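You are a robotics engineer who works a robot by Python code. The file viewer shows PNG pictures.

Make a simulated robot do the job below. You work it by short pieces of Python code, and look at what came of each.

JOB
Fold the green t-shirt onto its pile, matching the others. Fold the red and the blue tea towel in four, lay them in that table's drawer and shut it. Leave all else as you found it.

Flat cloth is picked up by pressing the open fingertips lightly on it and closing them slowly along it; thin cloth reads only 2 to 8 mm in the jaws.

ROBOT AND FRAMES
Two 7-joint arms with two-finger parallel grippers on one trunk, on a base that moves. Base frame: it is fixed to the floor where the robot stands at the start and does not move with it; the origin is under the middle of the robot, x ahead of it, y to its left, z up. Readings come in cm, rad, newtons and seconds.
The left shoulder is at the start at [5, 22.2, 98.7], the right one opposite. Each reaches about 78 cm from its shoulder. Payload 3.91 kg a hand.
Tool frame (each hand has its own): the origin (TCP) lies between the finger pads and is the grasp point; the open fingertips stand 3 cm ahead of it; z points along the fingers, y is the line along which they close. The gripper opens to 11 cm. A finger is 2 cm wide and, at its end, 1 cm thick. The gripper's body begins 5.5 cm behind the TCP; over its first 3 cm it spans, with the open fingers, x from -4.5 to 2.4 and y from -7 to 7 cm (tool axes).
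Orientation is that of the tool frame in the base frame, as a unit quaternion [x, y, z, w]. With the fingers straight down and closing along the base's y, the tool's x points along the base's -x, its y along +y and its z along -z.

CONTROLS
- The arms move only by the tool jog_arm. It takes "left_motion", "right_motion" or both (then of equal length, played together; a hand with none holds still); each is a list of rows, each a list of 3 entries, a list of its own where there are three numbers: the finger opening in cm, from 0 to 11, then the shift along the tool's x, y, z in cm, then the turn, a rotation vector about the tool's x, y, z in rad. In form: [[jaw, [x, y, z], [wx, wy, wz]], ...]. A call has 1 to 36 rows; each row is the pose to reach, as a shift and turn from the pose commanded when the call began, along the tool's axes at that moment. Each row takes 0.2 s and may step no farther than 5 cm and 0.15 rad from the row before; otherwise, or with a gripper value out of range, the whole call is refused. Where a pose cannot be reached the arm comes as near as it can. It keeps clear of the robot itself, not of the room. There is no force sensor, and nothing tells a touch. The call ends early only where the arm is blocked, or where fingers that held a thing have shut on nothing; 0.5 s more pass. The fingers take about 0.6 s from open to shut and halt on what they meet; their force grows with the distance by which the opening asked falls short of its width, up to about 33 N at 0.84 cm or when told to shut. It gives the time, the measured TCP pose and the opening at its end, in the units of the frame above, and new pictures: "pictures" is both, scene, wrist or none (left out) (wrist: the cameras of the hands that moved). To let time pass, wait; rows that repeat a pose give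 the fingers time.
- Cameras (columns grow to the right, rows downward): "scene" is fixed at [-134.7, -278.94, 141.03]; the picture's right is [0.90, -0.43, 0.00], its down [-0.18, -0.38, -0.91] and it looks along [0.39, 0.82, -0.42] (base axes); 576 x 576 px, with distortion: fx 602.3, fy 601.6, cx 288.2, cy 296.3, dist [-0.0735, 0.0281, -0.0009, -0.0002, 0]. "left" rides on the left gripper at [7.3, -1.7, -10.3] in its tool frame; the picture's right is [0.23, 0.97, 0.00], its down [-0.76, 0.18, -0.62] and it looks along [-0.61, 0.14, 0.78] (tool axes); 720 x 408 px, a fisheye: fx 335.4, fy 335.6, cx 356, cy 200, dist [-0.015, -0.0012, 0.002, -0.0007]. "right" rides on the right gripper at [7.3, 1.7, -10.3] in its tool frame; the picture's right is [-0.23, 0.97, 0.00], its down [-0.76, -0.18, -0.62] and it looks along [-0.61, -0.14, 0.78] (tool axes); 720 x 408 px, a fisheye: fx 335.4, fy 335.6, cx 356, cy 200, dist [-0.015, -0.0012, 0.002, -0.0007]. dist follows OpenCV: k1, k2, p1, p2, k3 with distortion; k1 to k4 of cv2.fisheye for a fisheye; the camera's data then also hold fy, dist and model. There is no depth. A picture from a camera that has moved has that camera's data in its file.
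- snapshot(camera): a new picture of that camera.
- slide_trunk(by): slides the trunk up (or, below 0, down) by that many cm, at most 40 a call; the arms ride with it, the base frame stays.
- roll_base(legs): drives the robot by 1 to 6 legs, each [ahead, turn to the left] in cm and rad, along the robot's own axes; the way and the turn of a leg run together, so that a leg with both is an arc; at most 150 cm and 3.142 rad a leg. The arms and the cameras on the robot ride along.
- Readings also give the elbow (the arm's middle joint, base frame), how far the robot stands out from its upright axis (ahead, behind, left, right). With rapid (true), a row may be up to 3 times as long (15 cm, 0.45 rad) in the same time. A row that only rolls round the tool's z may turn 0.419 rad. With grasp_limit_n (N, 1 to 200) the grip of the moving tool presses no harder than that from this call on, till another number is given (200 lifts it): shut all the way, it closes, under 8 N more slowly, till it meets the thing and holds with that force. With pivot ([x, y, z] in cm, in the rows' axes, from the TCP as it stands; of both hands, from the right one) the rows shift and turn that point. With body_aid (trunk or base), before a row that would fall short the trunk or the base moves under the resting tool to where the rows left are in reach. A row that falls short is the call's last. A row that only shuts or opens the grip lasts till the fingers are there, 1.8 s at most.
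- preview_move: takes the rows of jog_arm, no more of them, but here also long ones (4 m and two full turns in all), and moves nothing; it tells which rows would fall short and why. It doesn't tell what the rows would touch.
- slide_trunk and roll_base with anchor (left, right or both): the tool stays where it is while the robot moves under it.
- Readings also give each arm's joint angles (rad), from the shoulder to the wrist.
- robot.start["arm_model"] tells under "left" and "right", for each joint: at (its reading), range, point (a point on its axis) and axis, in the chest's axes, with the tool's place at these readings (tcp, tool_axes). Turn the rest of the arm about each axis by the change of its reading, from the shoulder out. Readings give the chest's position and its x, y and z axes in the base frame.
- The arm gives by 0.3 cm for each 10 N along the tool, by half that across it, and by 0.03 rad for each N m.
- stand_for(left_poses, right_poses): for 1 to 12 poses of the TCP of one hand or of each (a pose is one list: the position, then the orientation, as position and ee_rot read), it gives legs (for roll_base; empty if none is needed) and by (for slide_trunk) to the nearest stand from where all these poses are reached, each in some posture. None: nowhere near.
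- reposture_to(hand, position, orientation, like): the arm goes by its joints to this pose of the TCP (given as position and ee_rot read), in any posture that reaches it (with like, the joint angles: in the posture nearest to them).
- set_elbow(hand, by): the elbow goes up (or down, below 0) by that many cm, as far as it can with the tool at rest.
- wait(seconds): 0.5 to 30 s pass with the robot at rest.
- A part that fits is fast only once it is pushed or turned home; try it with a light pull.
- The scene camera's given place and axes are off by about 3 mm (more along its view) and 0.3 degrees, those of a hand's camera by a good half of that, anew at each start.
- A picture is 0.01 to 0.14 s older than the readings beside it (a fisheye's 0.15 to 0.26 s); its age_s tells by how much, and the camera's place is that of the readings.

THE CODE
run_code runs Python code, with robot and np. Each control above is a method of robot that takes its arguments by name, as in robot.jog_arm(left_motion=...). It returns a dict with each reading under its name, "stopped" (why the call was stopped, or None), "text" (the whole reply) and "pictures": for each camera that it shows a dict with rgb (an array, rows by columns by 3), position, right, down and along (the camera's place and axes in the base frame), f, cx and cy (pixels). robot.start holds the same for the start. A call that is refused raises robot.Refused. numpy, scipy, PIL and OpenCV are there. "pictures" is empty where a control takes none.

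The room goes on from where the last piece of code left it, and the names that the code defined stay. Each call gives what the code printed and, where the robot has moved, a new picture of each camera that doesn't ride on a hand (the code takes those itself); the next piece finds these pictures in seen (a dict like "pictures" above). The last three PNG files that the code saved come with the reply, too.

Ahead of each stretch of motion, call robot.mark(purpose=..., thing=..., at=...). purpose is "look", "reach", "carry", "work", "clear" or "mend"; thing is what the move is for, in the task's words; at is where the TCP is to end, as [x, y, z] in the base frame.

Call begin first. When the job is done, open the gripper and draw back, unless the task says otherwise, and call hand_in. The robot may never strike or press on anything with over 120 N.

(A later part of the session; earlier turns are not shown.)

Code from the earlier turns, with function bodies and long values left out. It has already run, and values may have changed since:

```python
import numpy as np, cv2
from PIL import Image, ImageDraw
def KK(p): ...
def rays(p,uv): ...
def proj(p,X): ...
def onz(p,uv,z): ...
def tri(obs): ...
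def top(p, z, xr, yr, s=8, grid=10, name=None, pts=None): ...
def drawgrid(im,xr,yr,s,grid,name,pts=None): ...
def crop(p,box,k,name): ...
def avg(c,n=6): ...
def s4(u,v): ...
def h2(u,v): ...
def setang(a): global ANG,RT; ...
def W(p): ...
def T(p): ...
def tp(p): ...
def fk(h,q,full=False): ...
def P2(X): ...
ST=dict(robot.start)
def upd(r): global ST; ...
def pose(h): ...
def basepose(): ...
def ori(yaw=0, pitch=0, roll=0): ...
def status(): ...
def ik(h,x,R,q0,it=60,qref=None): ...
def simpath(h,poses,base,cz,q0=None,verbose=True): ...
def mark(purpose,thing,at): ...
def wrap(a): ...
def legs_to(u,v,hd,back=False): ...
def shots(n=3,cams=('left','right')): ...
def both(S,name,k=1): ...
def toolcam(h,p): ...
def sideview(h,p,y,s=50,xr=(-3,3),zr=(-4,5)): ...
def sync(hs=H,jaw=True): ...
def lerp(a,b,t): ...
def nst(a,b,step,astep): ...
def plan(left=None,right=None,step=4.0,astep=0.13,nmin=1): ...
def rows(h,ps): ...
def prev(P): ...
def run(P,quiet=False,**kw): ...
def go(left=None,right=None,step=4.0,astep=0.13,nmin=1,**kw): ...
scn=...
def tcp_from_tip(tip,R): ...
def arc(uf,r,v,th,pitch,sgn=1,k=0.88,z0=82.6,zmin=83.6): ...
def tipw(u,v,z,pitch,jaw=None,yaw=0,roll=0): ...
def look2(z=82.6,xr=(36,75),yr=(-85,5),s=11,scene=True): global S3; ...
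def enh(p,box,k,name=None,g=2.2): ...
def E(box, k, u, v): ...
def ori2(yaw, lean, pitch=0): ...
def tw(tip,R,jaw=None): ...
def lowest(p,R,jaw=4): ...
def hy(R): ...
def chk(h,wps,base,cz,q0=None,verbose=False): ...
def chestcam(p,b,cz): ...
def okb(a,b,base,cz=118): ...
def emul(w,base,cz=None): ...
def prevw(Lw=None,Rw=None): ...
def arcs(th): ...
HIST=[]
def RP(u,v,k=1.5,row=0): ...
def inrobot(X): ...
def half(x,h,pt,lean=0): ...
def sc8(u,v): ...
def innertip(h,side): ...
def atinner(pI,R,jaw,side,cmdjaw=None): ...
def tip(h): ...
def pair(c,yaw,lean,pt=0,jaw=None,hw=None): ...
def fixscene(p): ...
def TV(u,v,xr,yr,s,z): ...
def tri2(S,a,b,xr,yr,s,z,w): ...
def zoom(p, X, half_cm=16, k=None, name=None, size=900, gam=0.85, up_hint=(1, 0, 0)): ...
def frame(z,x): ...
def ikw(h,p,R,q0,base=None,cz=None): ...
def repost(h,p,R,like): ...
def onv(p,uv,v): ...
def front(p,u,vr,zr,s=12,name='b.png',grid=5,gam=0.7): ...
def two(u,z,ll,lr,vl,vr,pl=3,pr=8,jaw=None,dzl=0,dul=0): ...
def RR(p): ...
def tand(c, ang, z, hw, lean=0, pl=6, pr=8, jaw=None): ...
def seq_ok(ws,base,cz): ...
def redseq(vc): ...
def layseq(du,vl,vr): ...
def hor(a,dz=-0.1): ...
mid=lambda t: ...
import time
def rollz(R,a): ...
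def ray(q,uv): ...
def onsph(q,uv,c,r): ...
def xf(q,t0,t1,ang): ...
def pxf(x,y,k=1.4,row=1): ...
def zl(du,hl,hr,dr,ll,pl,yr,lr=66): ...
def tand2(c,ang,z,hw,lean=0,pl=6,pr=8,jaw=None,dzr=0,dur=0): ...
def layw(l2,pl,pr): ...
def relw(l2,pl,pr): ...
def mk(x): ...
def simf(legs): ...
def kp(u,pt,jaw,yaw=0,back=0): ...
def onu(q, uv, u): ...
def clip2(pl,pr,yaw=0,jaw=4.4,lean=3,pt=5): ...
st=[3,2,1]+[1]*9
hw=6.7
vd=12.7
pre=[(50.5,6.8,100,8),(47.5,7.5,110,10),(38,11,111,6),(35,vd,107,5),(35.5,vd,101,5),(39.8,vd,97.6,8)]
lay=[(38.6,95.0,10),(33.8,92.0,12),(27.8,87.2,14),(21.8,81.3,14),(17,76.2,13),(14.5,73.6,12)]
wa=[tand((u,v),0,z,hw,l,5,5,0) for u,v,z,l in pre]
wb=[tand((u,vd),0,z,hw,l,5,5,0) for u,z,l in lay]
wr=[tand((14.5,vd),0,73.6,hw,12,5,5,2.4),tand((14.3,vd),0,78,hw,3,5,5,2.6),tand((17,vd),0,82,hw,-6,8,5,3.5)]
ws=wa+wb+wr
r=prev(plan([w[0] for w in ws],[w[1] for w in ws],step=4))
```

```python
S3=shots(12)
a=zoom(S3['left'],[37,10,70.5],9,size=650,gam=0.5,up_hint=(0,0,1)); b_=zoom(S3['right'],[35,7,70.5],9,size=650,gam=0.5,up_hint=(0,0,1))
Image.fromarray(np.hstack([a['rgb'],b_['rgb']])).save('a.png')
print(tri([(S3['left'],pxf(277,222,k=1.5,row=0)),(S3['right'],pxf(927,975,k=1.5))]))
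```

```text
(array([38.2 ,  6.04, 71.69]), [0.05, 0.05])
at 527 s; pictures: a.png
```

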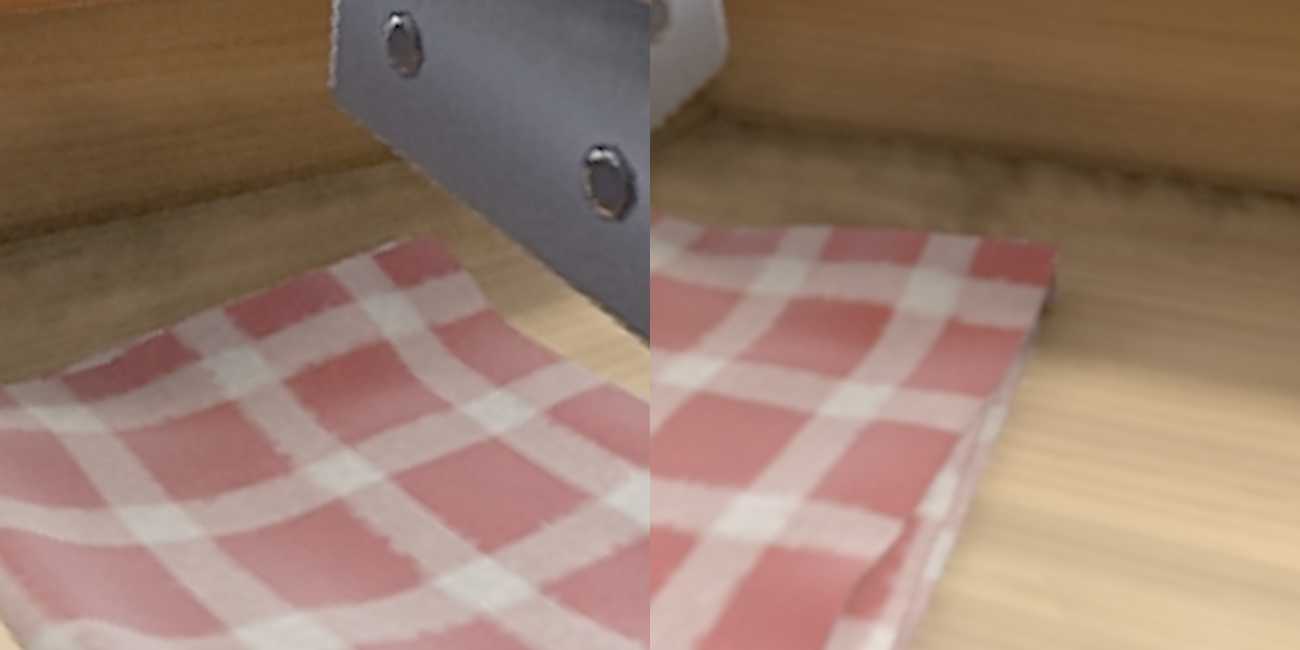

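```python
mark('mend','red tea towel',[37,vd,102])
wu=[tand((u,vd),0,z,hw,l,2,2,0) for u,z,l in [(19,80,10),(28,90,6),(34,97.5,4),(37.5,99.5,3)]]
run(plan([w[0] for w in wu],[w[1] for w in wu],step=[3,3.5,3,2]))
time.sleep(2)
```

```text
err {'left': array([-0.  ,  0.  ,  0.03]), 'right': array([ 0.01, -0.02, -0.01])} open [0.32, 0.32] cz 115.66
at 531 s; pictures: scene
```

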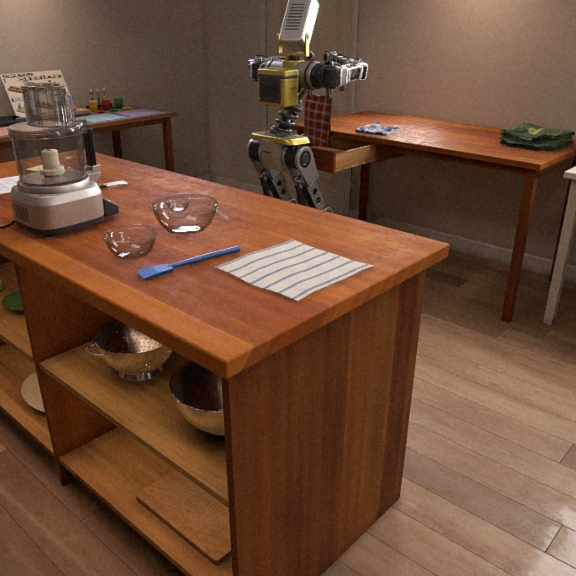

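```python
S3=shots(6); both(S3,'b.png',1.3); SC=fixscene(avg('scene',8))
a=zoom(S3['left'],[37.5,15,74],11,size=650,gam=0.45); b_=zoom(S3['right'],[37.5,10,74],11,size=650,gam=0.45)
Image.fromarray(np.hstack([a['rgb'],b_['rgb']])).save('a.png')
front(SC,37.5,(-5,30),(66,104),20,name='c.png',grid=2,gam=0.55)
```

```text
at 533 s; pictures: b.png, a.png, c.png
```

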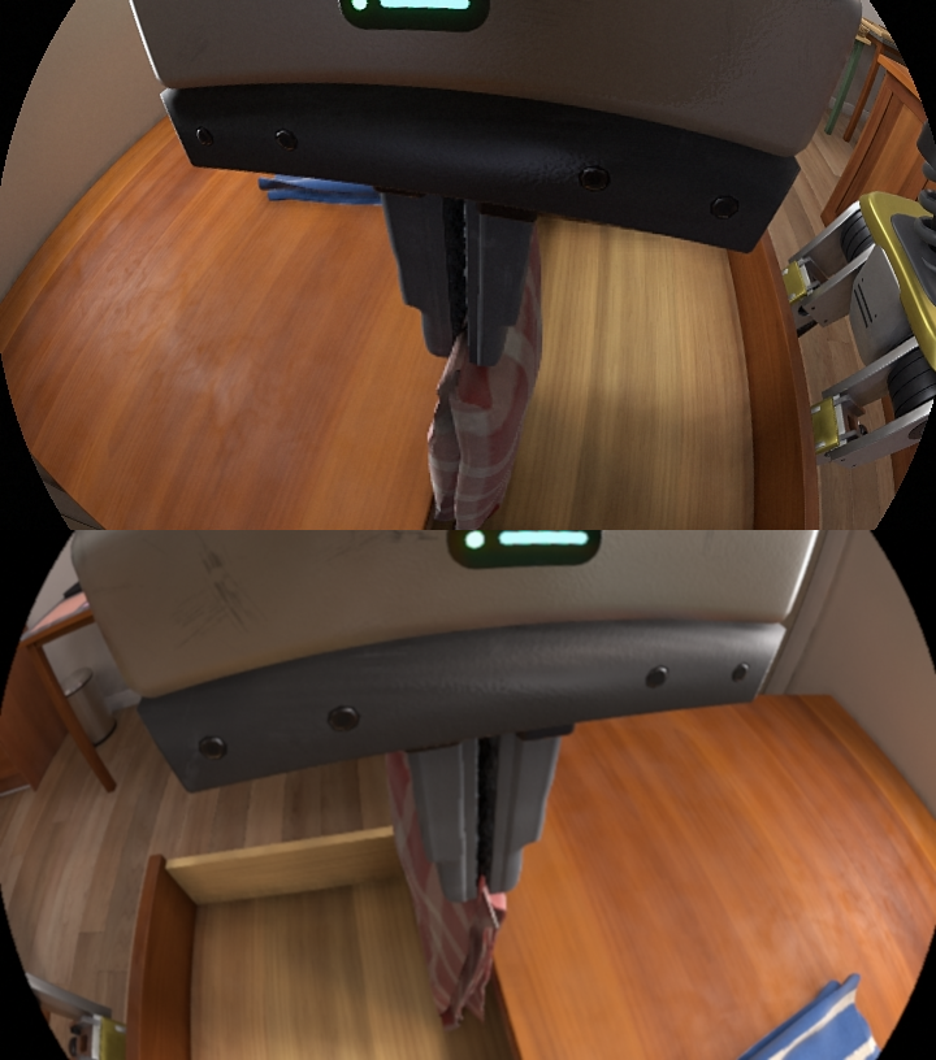

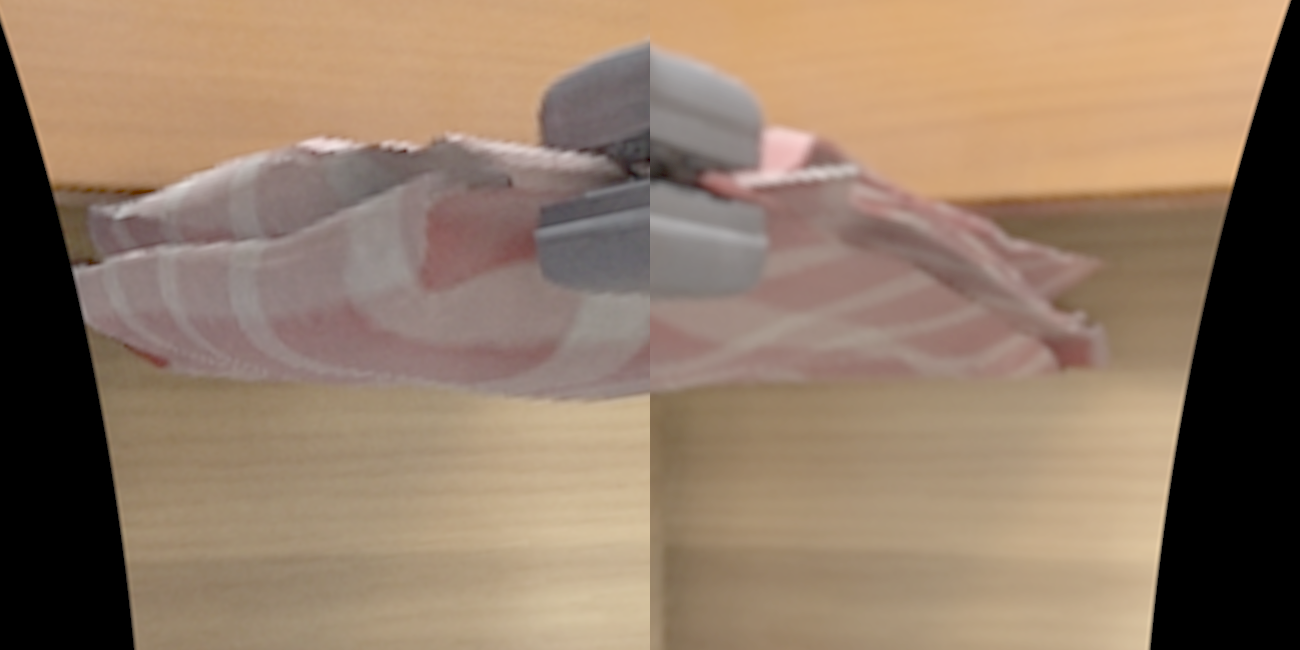

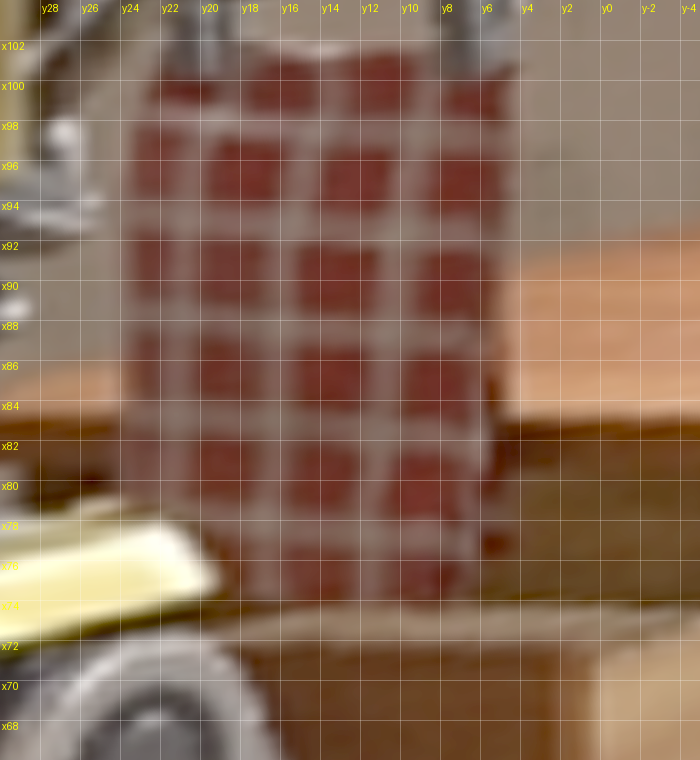

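```python
vd=12.4
st0=[tand2((39.3,vd),0,97.9,hw,4,3,3,0,1.0,0)]
lay=[(35.7,96.0,6,1.0,0),(33.6,93.7,8,1.0,0),(30.2,90.3,10,0.9,-0.1),(25.5,85.4,12,0.7,-0.3),(20.5,80.3,12,0.5,-0.6),(16,76.4,9,0.4,-0.9),(13.8,74.6,6,0.3,-1.0)]
wb=[tand2((u,vd),0,z,hw,l,4,4,0,dz_,du_) for u,z,l,dz_,du_ in lay]
wr=[tand2((13.8,vd),0,74.6,hw,6,4,4,2.2,0.3,-1),tand2((13.8,vd),0,79,hw,0,5,5,2.4,0,-1),tand((17,vd),0,82,hw,-6,8,5,3.5)]
ws=st0+wb+wr
r=prev(plan([w[0] for w in ws],[w[1] for w in ws],step=4.2))
if 'every row' in r['text']:
    mark('carry','red tea towel',[13,vd,77.5])
    ws=st0+wb
    run(plan([w[0] for w in ws],[w[1] for w in ws],step=[1,4.3,3.3,2.6,2.5,2.5,2.2,1.6]))
    look2(70,(4,44),(-10,30),12,scene=False)
    a=zoom(S3['left'],[37,12,70.5],11,size=650,gam=0.5,up_hint=(0,0,1)); b_=zoom(S3['right'],[35,9,70.5],11,size=650,gam=0.5,up_hint=(0,0,1))
    Image.fromarray(np.hstack([a['rgb'],b_['rgb']])).save('c.png')
```

```text
17 rows; every row is in reach
err {'left': array([-0.03,  0.05,  0.01]), 'right': array([-0.01, -0.01, -0.05])} open [0.32, 0.32] cz 115.65
at 537 s; pictures: scene, a.png, b.png, c.png
```

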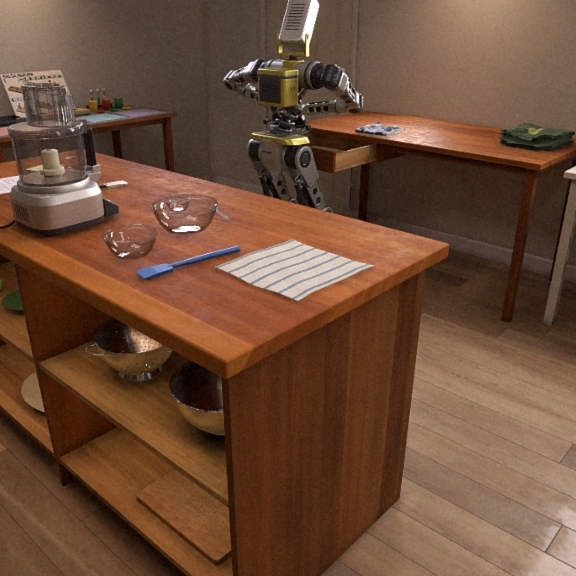

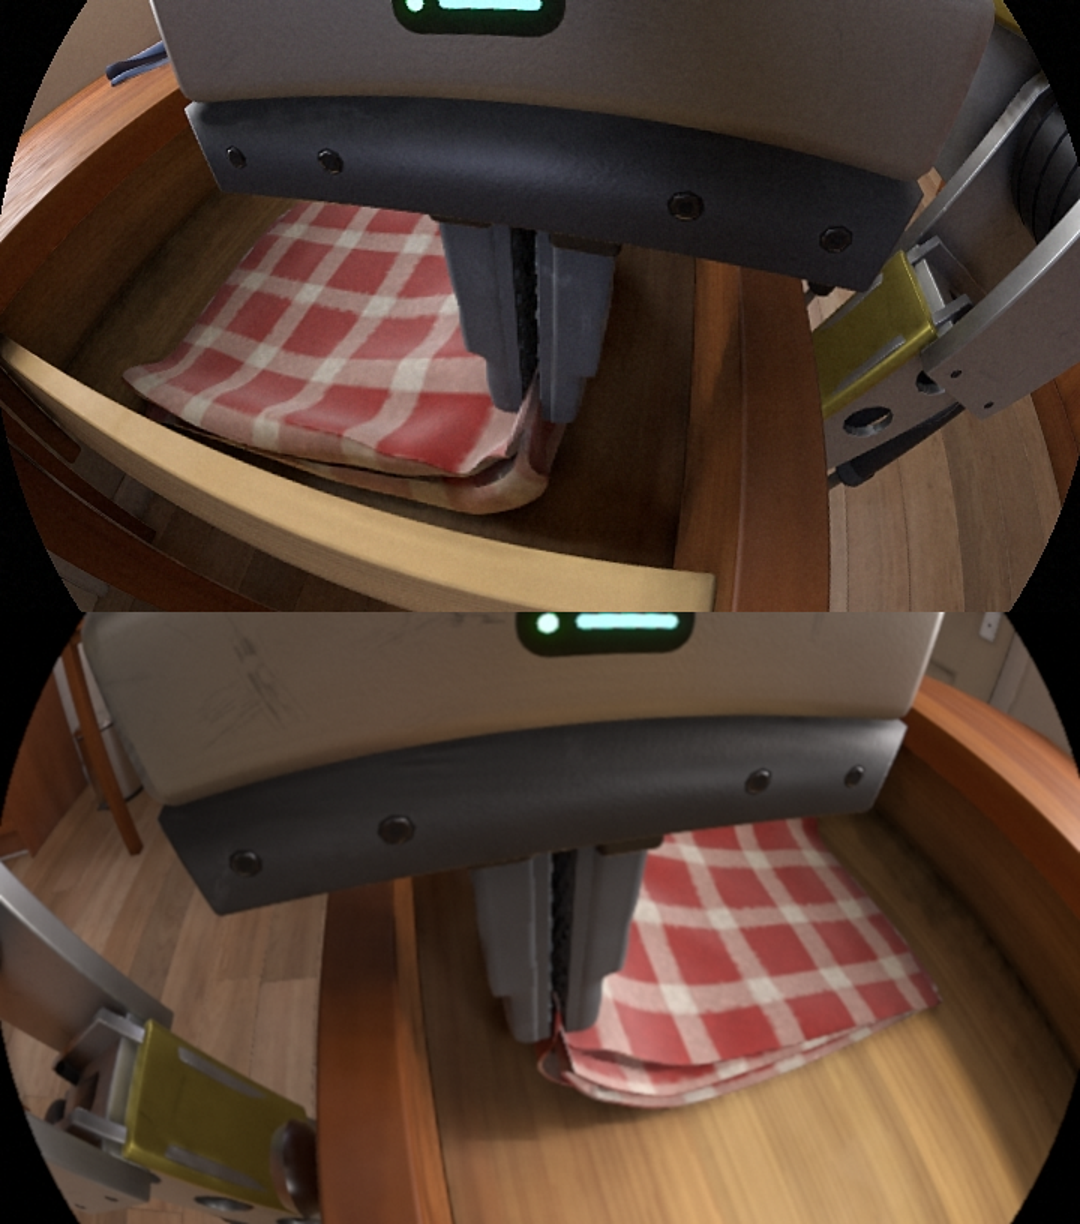

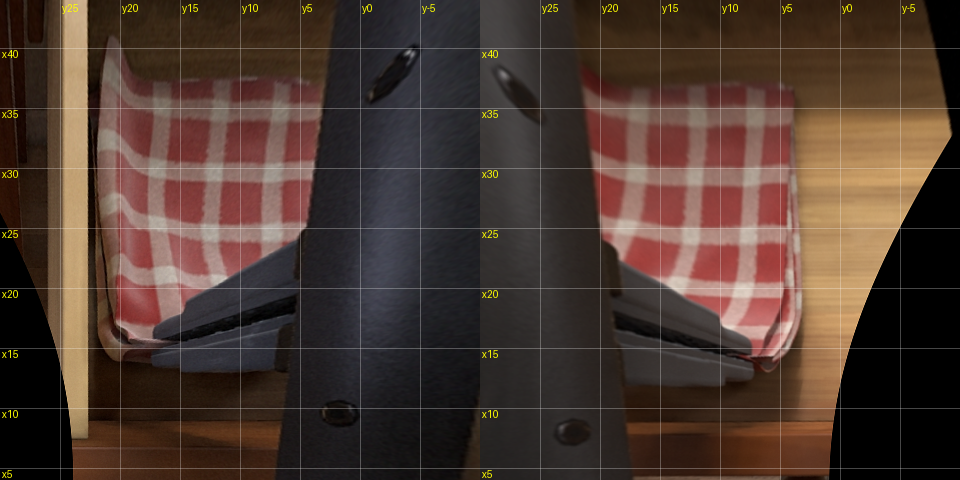

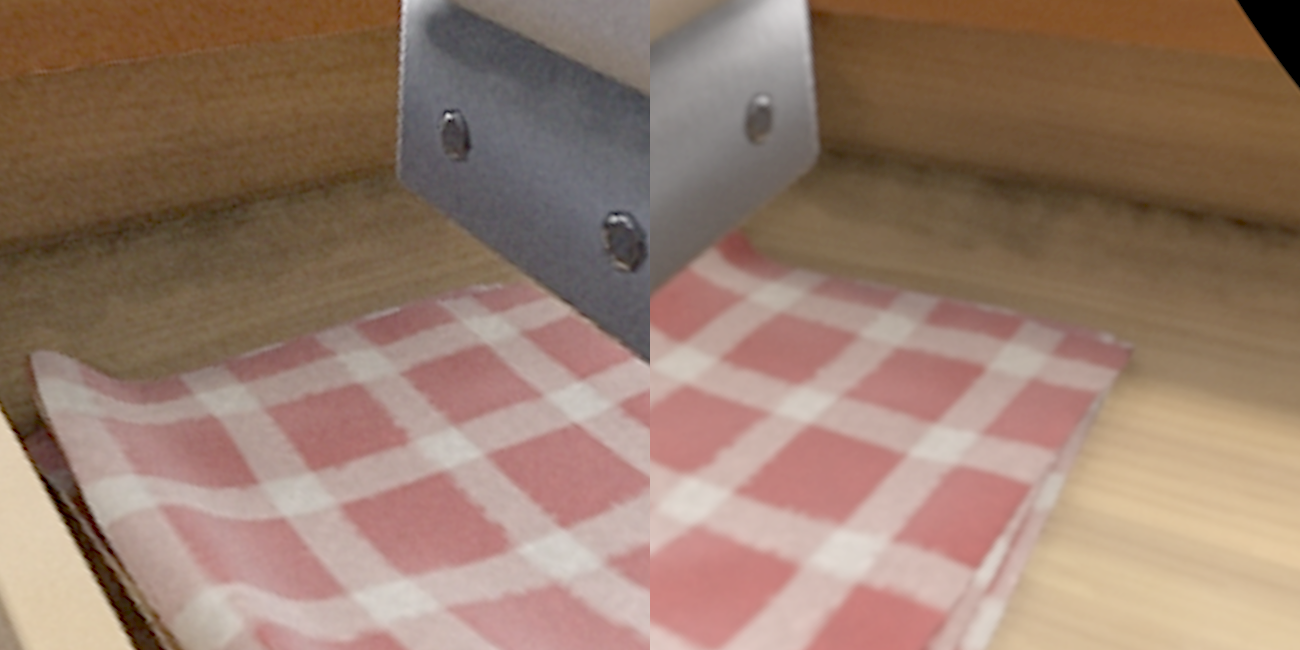

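```python
wr=[tand2((13.3,vd),0,73.8,hw,6,4,4,0,0.2,-0.6),tand2((13.3,vd),0,73.8,hw,6,4,4,2.0,0.2,-0.6),tand2((13.0,vd),0,78.5,hw,0,5,5,2.2,0,-0.6),tand((17,vd),0,82.5,hw,-6,8,5,3.5)]
L=[w[0] for w in wr]+[tw([28,12,90],ori2(-90,0,3),4.4)]; R_=[w[1] for w in wr]+[tw([28,-5,90],ori2(90,0,3),4.4)]
P=plan(L,R_,step=[1,1,2,3,4],nmin=[1,3,1,1,1]); r=prev(P)
if 'every row' in r['text']:
    mark('clear','red tea towel',[28,4,93])
    run(P)
    look2(70,(4,44),(-10,30),12,scene=False); HIST.append((dict(ST),S3))
```

```text
15 rows; every row is in reach
err {'left': array([0.  , 0.03, 0.04]), 'right': array([ 0.08, -0.05,  0.02])} open [4.49, 4.26] cz 115.78
at 542 s; pictures: scene, a.png, b.png
```

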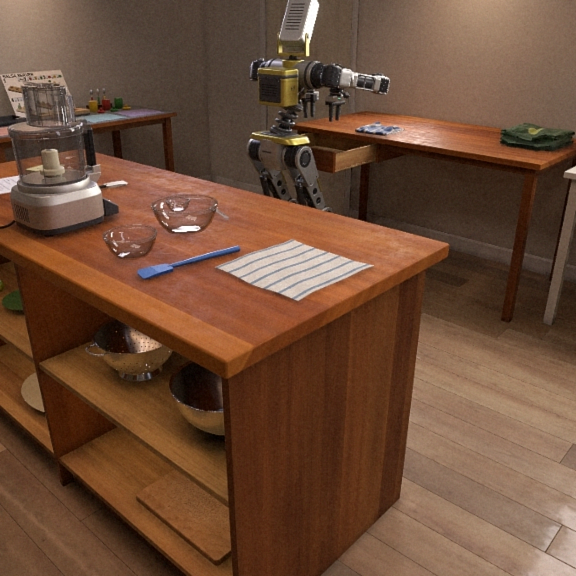

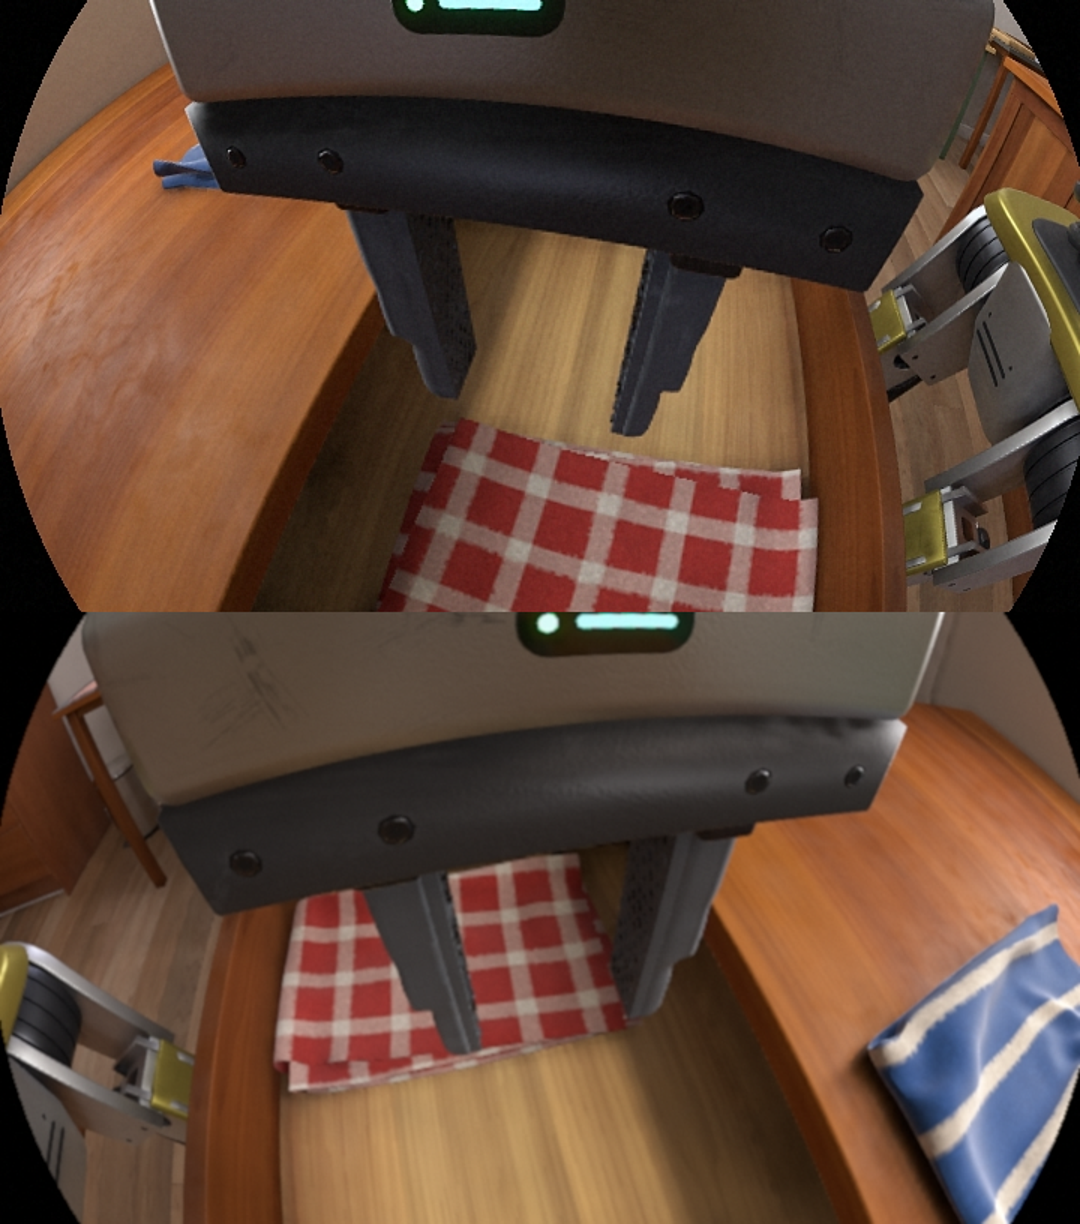

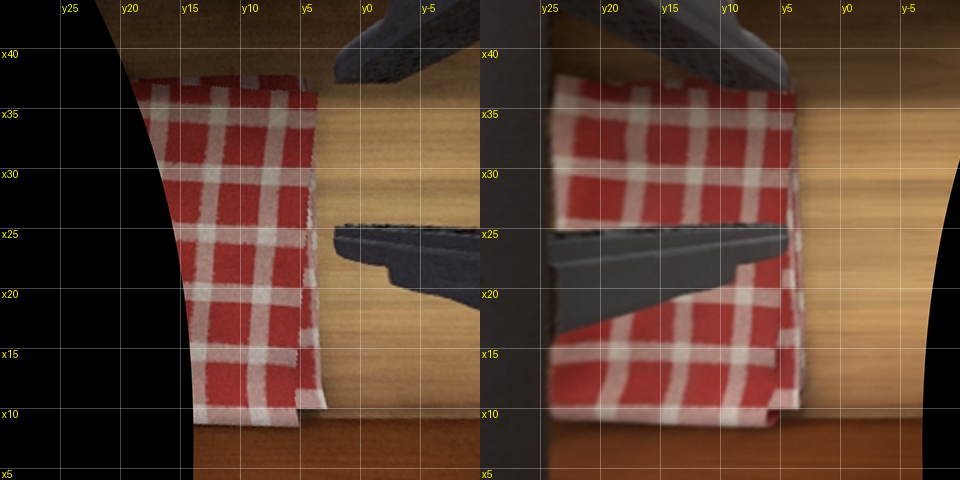

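```python
L=[tw([42,-8.5,91],ori2(-85,4,17),4.4)]; R_=[tw([43.5,-24,91],ori2(95,-4,5),4.4)]
def clip2(pl,pr,yaw=0,jaw=4.4,lean=3,ptl=5,ptr=5):
    Rl=ori2(-90+yaw,lean,ptl); Rr=ori2(90+yaw,-lean,ptr); L=[]; R_=[]
    dl=np.sin(np.radians(ptl))-0.09; dr=np.sin(np.radians(ptr))-0.09
    for z_,j in [(87,jaw),(84.3,jaw),(82.3,jaw)]+[(82.3-0.1*k/8,jaw*(1-k/8)) for k in range(1,9)]+[(82.2,0)]:
        L.append(atinner(np.array([pl[0],pl[1],z_+dl]),Rl,j,1)); R_.append(atinner(np.array([pr[0],pr[1],z_+dr]),Rr,j,-1))
    return L,R_
a,b_=clip2((47.3,-10),(48.4,-23),5,ptl=17)
r=prev(plan(L+a[:3]+a[-1:],R_+b_[:3]+b_[-1:]))
if 'every row' in r['text']:
    mark('reach','blue tea towel',[47,-16.5,85])
    go(L,R_)
    S3=shots(6); both(S3,'a.png',1.4)
    a=np.array(top(S3['left'],82.8,(39,52),(-30,-2),36,grid=1,name='b.png')); b_=np.array(top(S3['right'],82.8,(39,52),(-30,-2),36,grid=1,name='b.png'))
    Image.fromarray(np.vstack([a,b_])).save('b.png')
```

```text
12 rows; every row is in reach
err {'left': array([-0.01,  0.04,  0.01]), 'right': array([ 0.03, -0.1 ,  0.03])} open [4.49, 4.26] cz 115.74
at 544 s; pictures: scene, a.png, b.png
```

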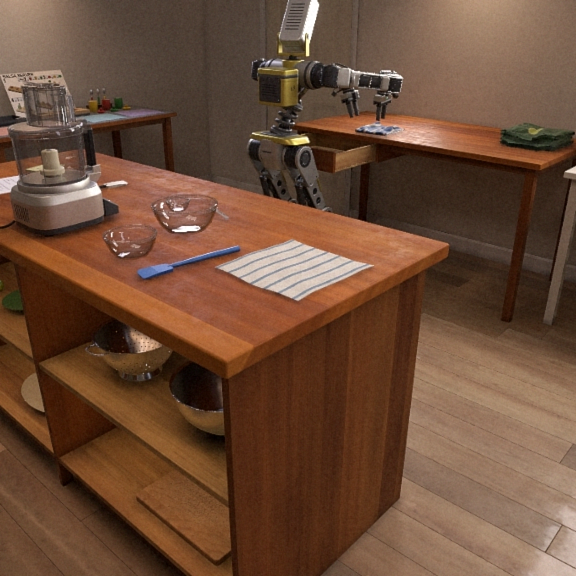

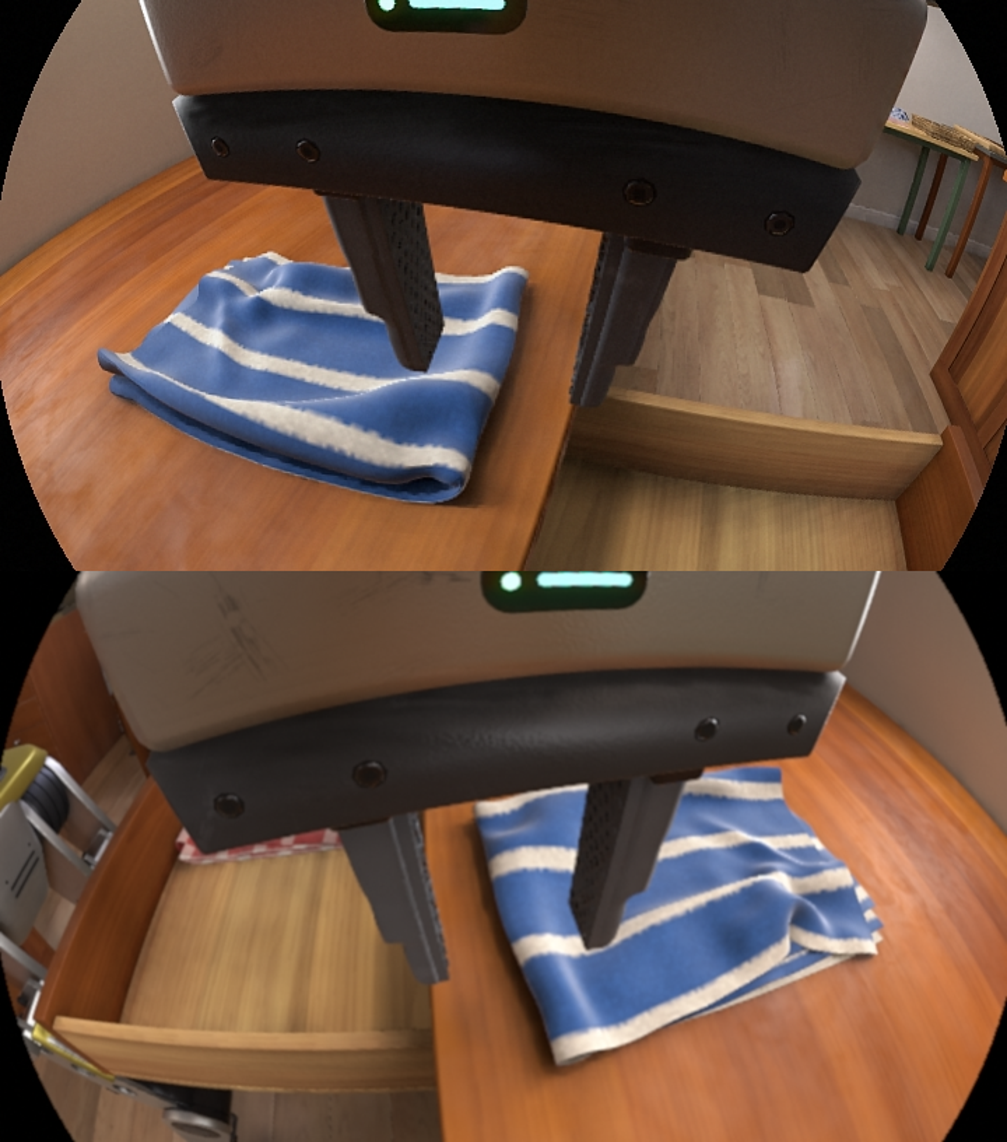

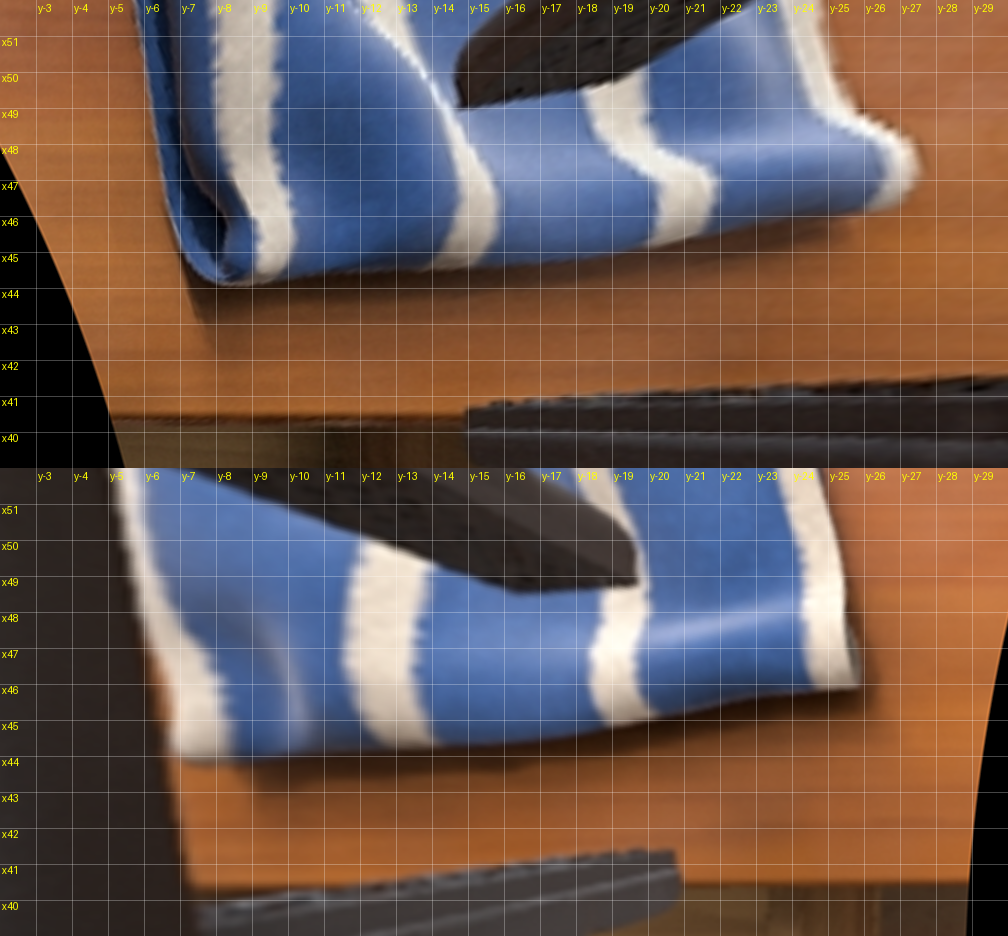

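```python
L,R_=clip2((47.2,-9.7),(48.5,-22.5),6,ptl=16)
P=plan(L,R_,step=st); r=prev(P)
if 'every row' in r['text']:
    run(P)
    mark('carry','blue tea towel',[13,-9,77.5])
    hw=6.45
    a=tand((49.3,-15.9),6,89,hw,5,14,5,0)
    go([a[0]],[a[1]],step=2.5)
    S3=shots(6); both(S3,'b.png',1.3)
    a=zoom(S3['left'],tip('left')+[1,1,-1.5],6,size=650,gam=0.5); b_=zoom(S3['right'],tip('right')+[1,-1,-1.5],6,size=650,gam=0.5)
    Image.fromarray(np.hstack([a['rgb'],b_['rgb']])).save('a.png')
    scn('s.png',(345,100,415,145),14)
```

```text
15 rows; every row is in reach
err {'left': array([-0.14, -0.04,  0.23]), 'right': array([-0.  ,  0.09,  0.36])} open [0.71, 0.71] cz 115.73
err {'left': array([0.01, 0.1 , 0.01]), 'right': array([0.07, 0.01, 0.07])} open [0.37, 0.51] cz 115.67
at 548 s; pictures: scene, b.png, a.png, s.png
```

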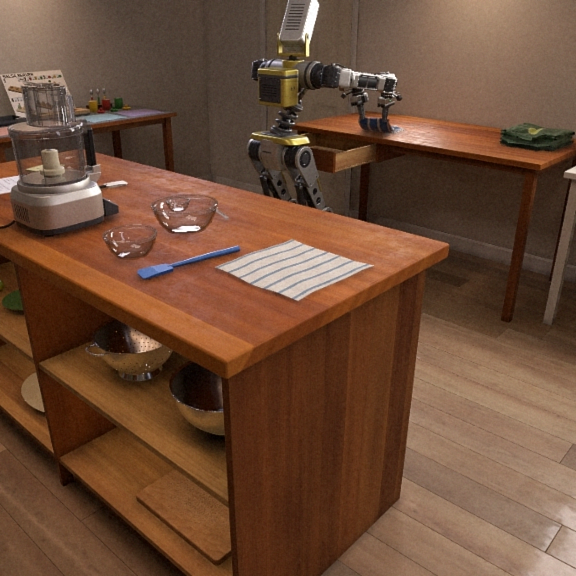

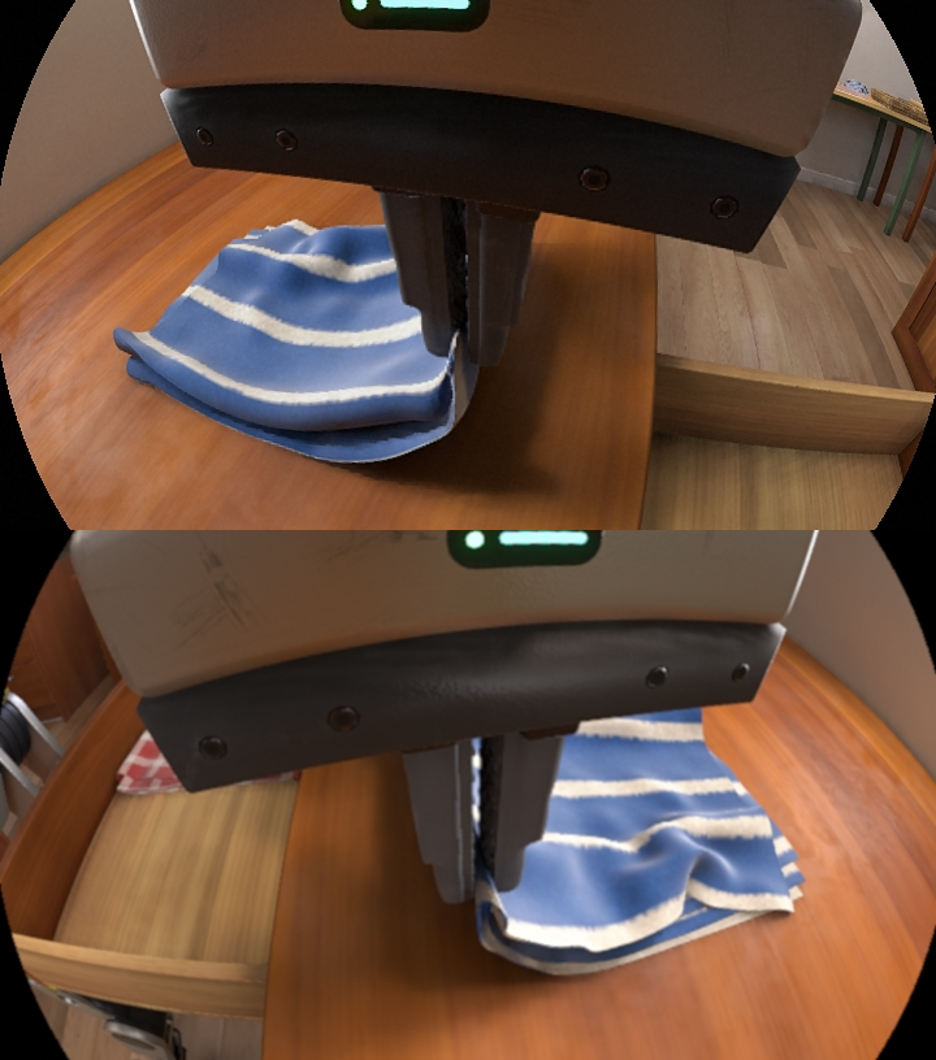

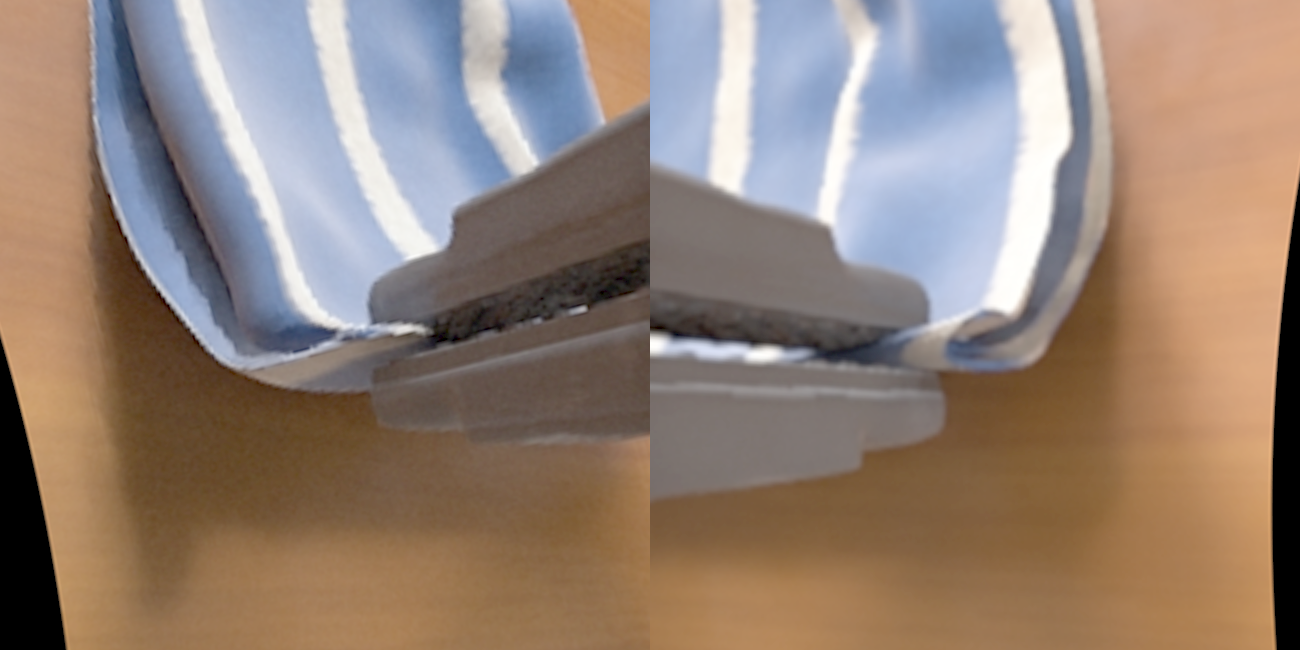

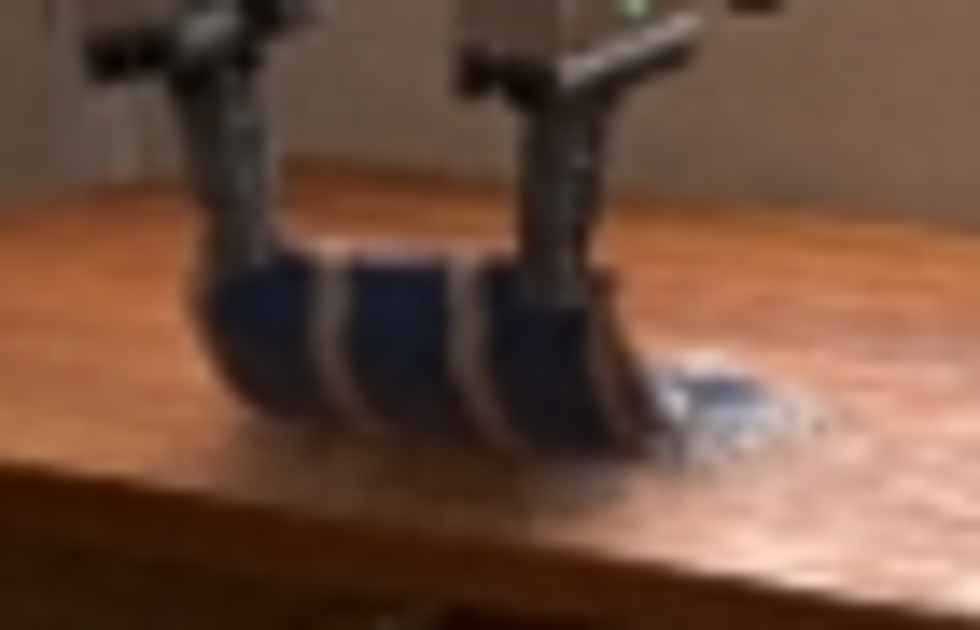

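```python
vd=-8.7
pre=[(51,-15.5,100,10,5,13),(47.5,-14,110,10,3,10),(38,-10.5,111,6,0,6),(35,vd,107,5,0,4),(35.3,vd,102,4,0,3),(37.5,vd,99.8,3,0,3)]
wa=[tand((u,v),a_,z,hw,l,p_,3,0) for u,v,z,l,a_,p_ in pre]
P=plan([w[0] for w in wa],[w[1] for w in wa],step=[3,3,2.5,2.2,2.2,2]); r=prev(P)
if 'every row' in r['text']:
    run(P)
    S3=shots(3); both(S3,'a.png',1.3); SC=fixscene(avg('scene',8))
    front(SC,37.5,(-26,9),(66,104),20,name='c.png',grid=2,gam=0.55)
```

```text
21 rows; every row is in reach
err {'left': array([-0.04,  0.02,  0.07]), 'right': array([0.04, 0.03, 0.02])} open [0.37, 0.51] cz 115.66
at 554 s; pictures: scene, a.png, c.png
```

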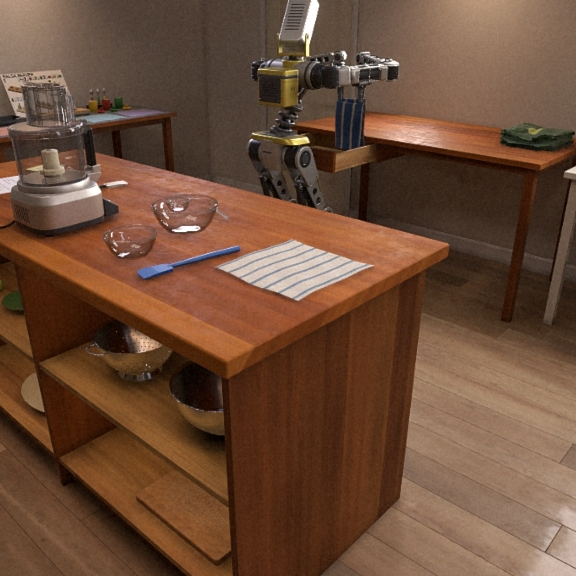

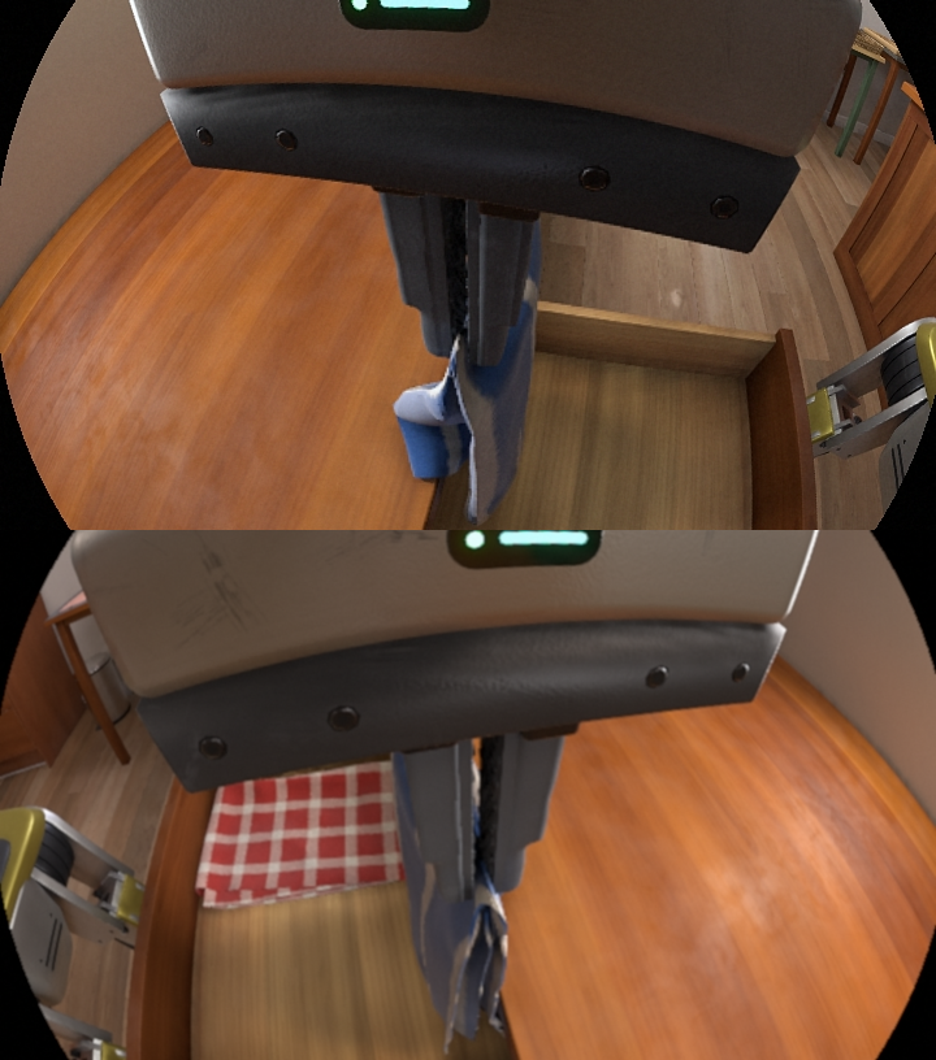

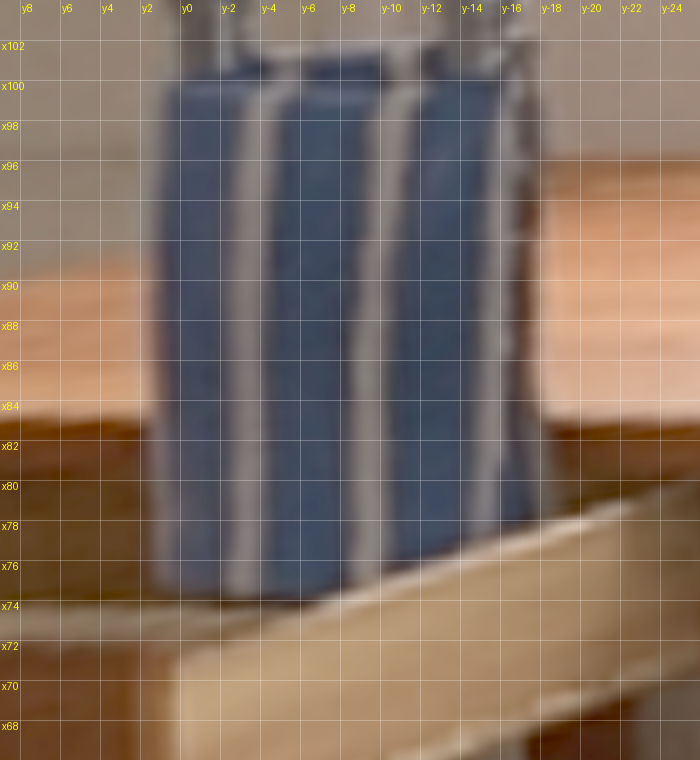

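```python
print(status())
import inspect
S=shots(3,('left','right','scene'))
print(S.keys())
```

```text
t 553.3 base [-8.77 -5.04  0.3 ] chest z 115.66 stopped None
left [ 37.31  -2.07 102.76] z-axis [ 0.05 -0.05 -1.  ] y-axis [1.   0.   0.05] open 0.37 q [ 1.59  0.31 -1.4   1.55  1.55 -1.69 -0.35] elb [ 24.91  24.86 116.5 ]
right [ 37.39 -15.27 102.71] z-axis [ 0.05  0.05 -1.  ] y-axis [-1.   -0.   -0.05] open 0.51 q [ 1.64  0.57 -1.47  1.7   1.62 -1.63 -0.43] elb [ 22.71 -41.34 117.7 ]
None
dict_keys(['left', 'right', 'scene'])
at 554 s; pictures: none, as the robot has not moved
```

```python
S=shots(3,('left','right')); both(S,'a.png',1.5)
q=zoom(S['left'],(39,-2,80),16,size=800,name='b.png')
scn('s.png',(330,60,520,200),6)
```

```text
at 554 s; pictures: a.png, b.png, s.png
```

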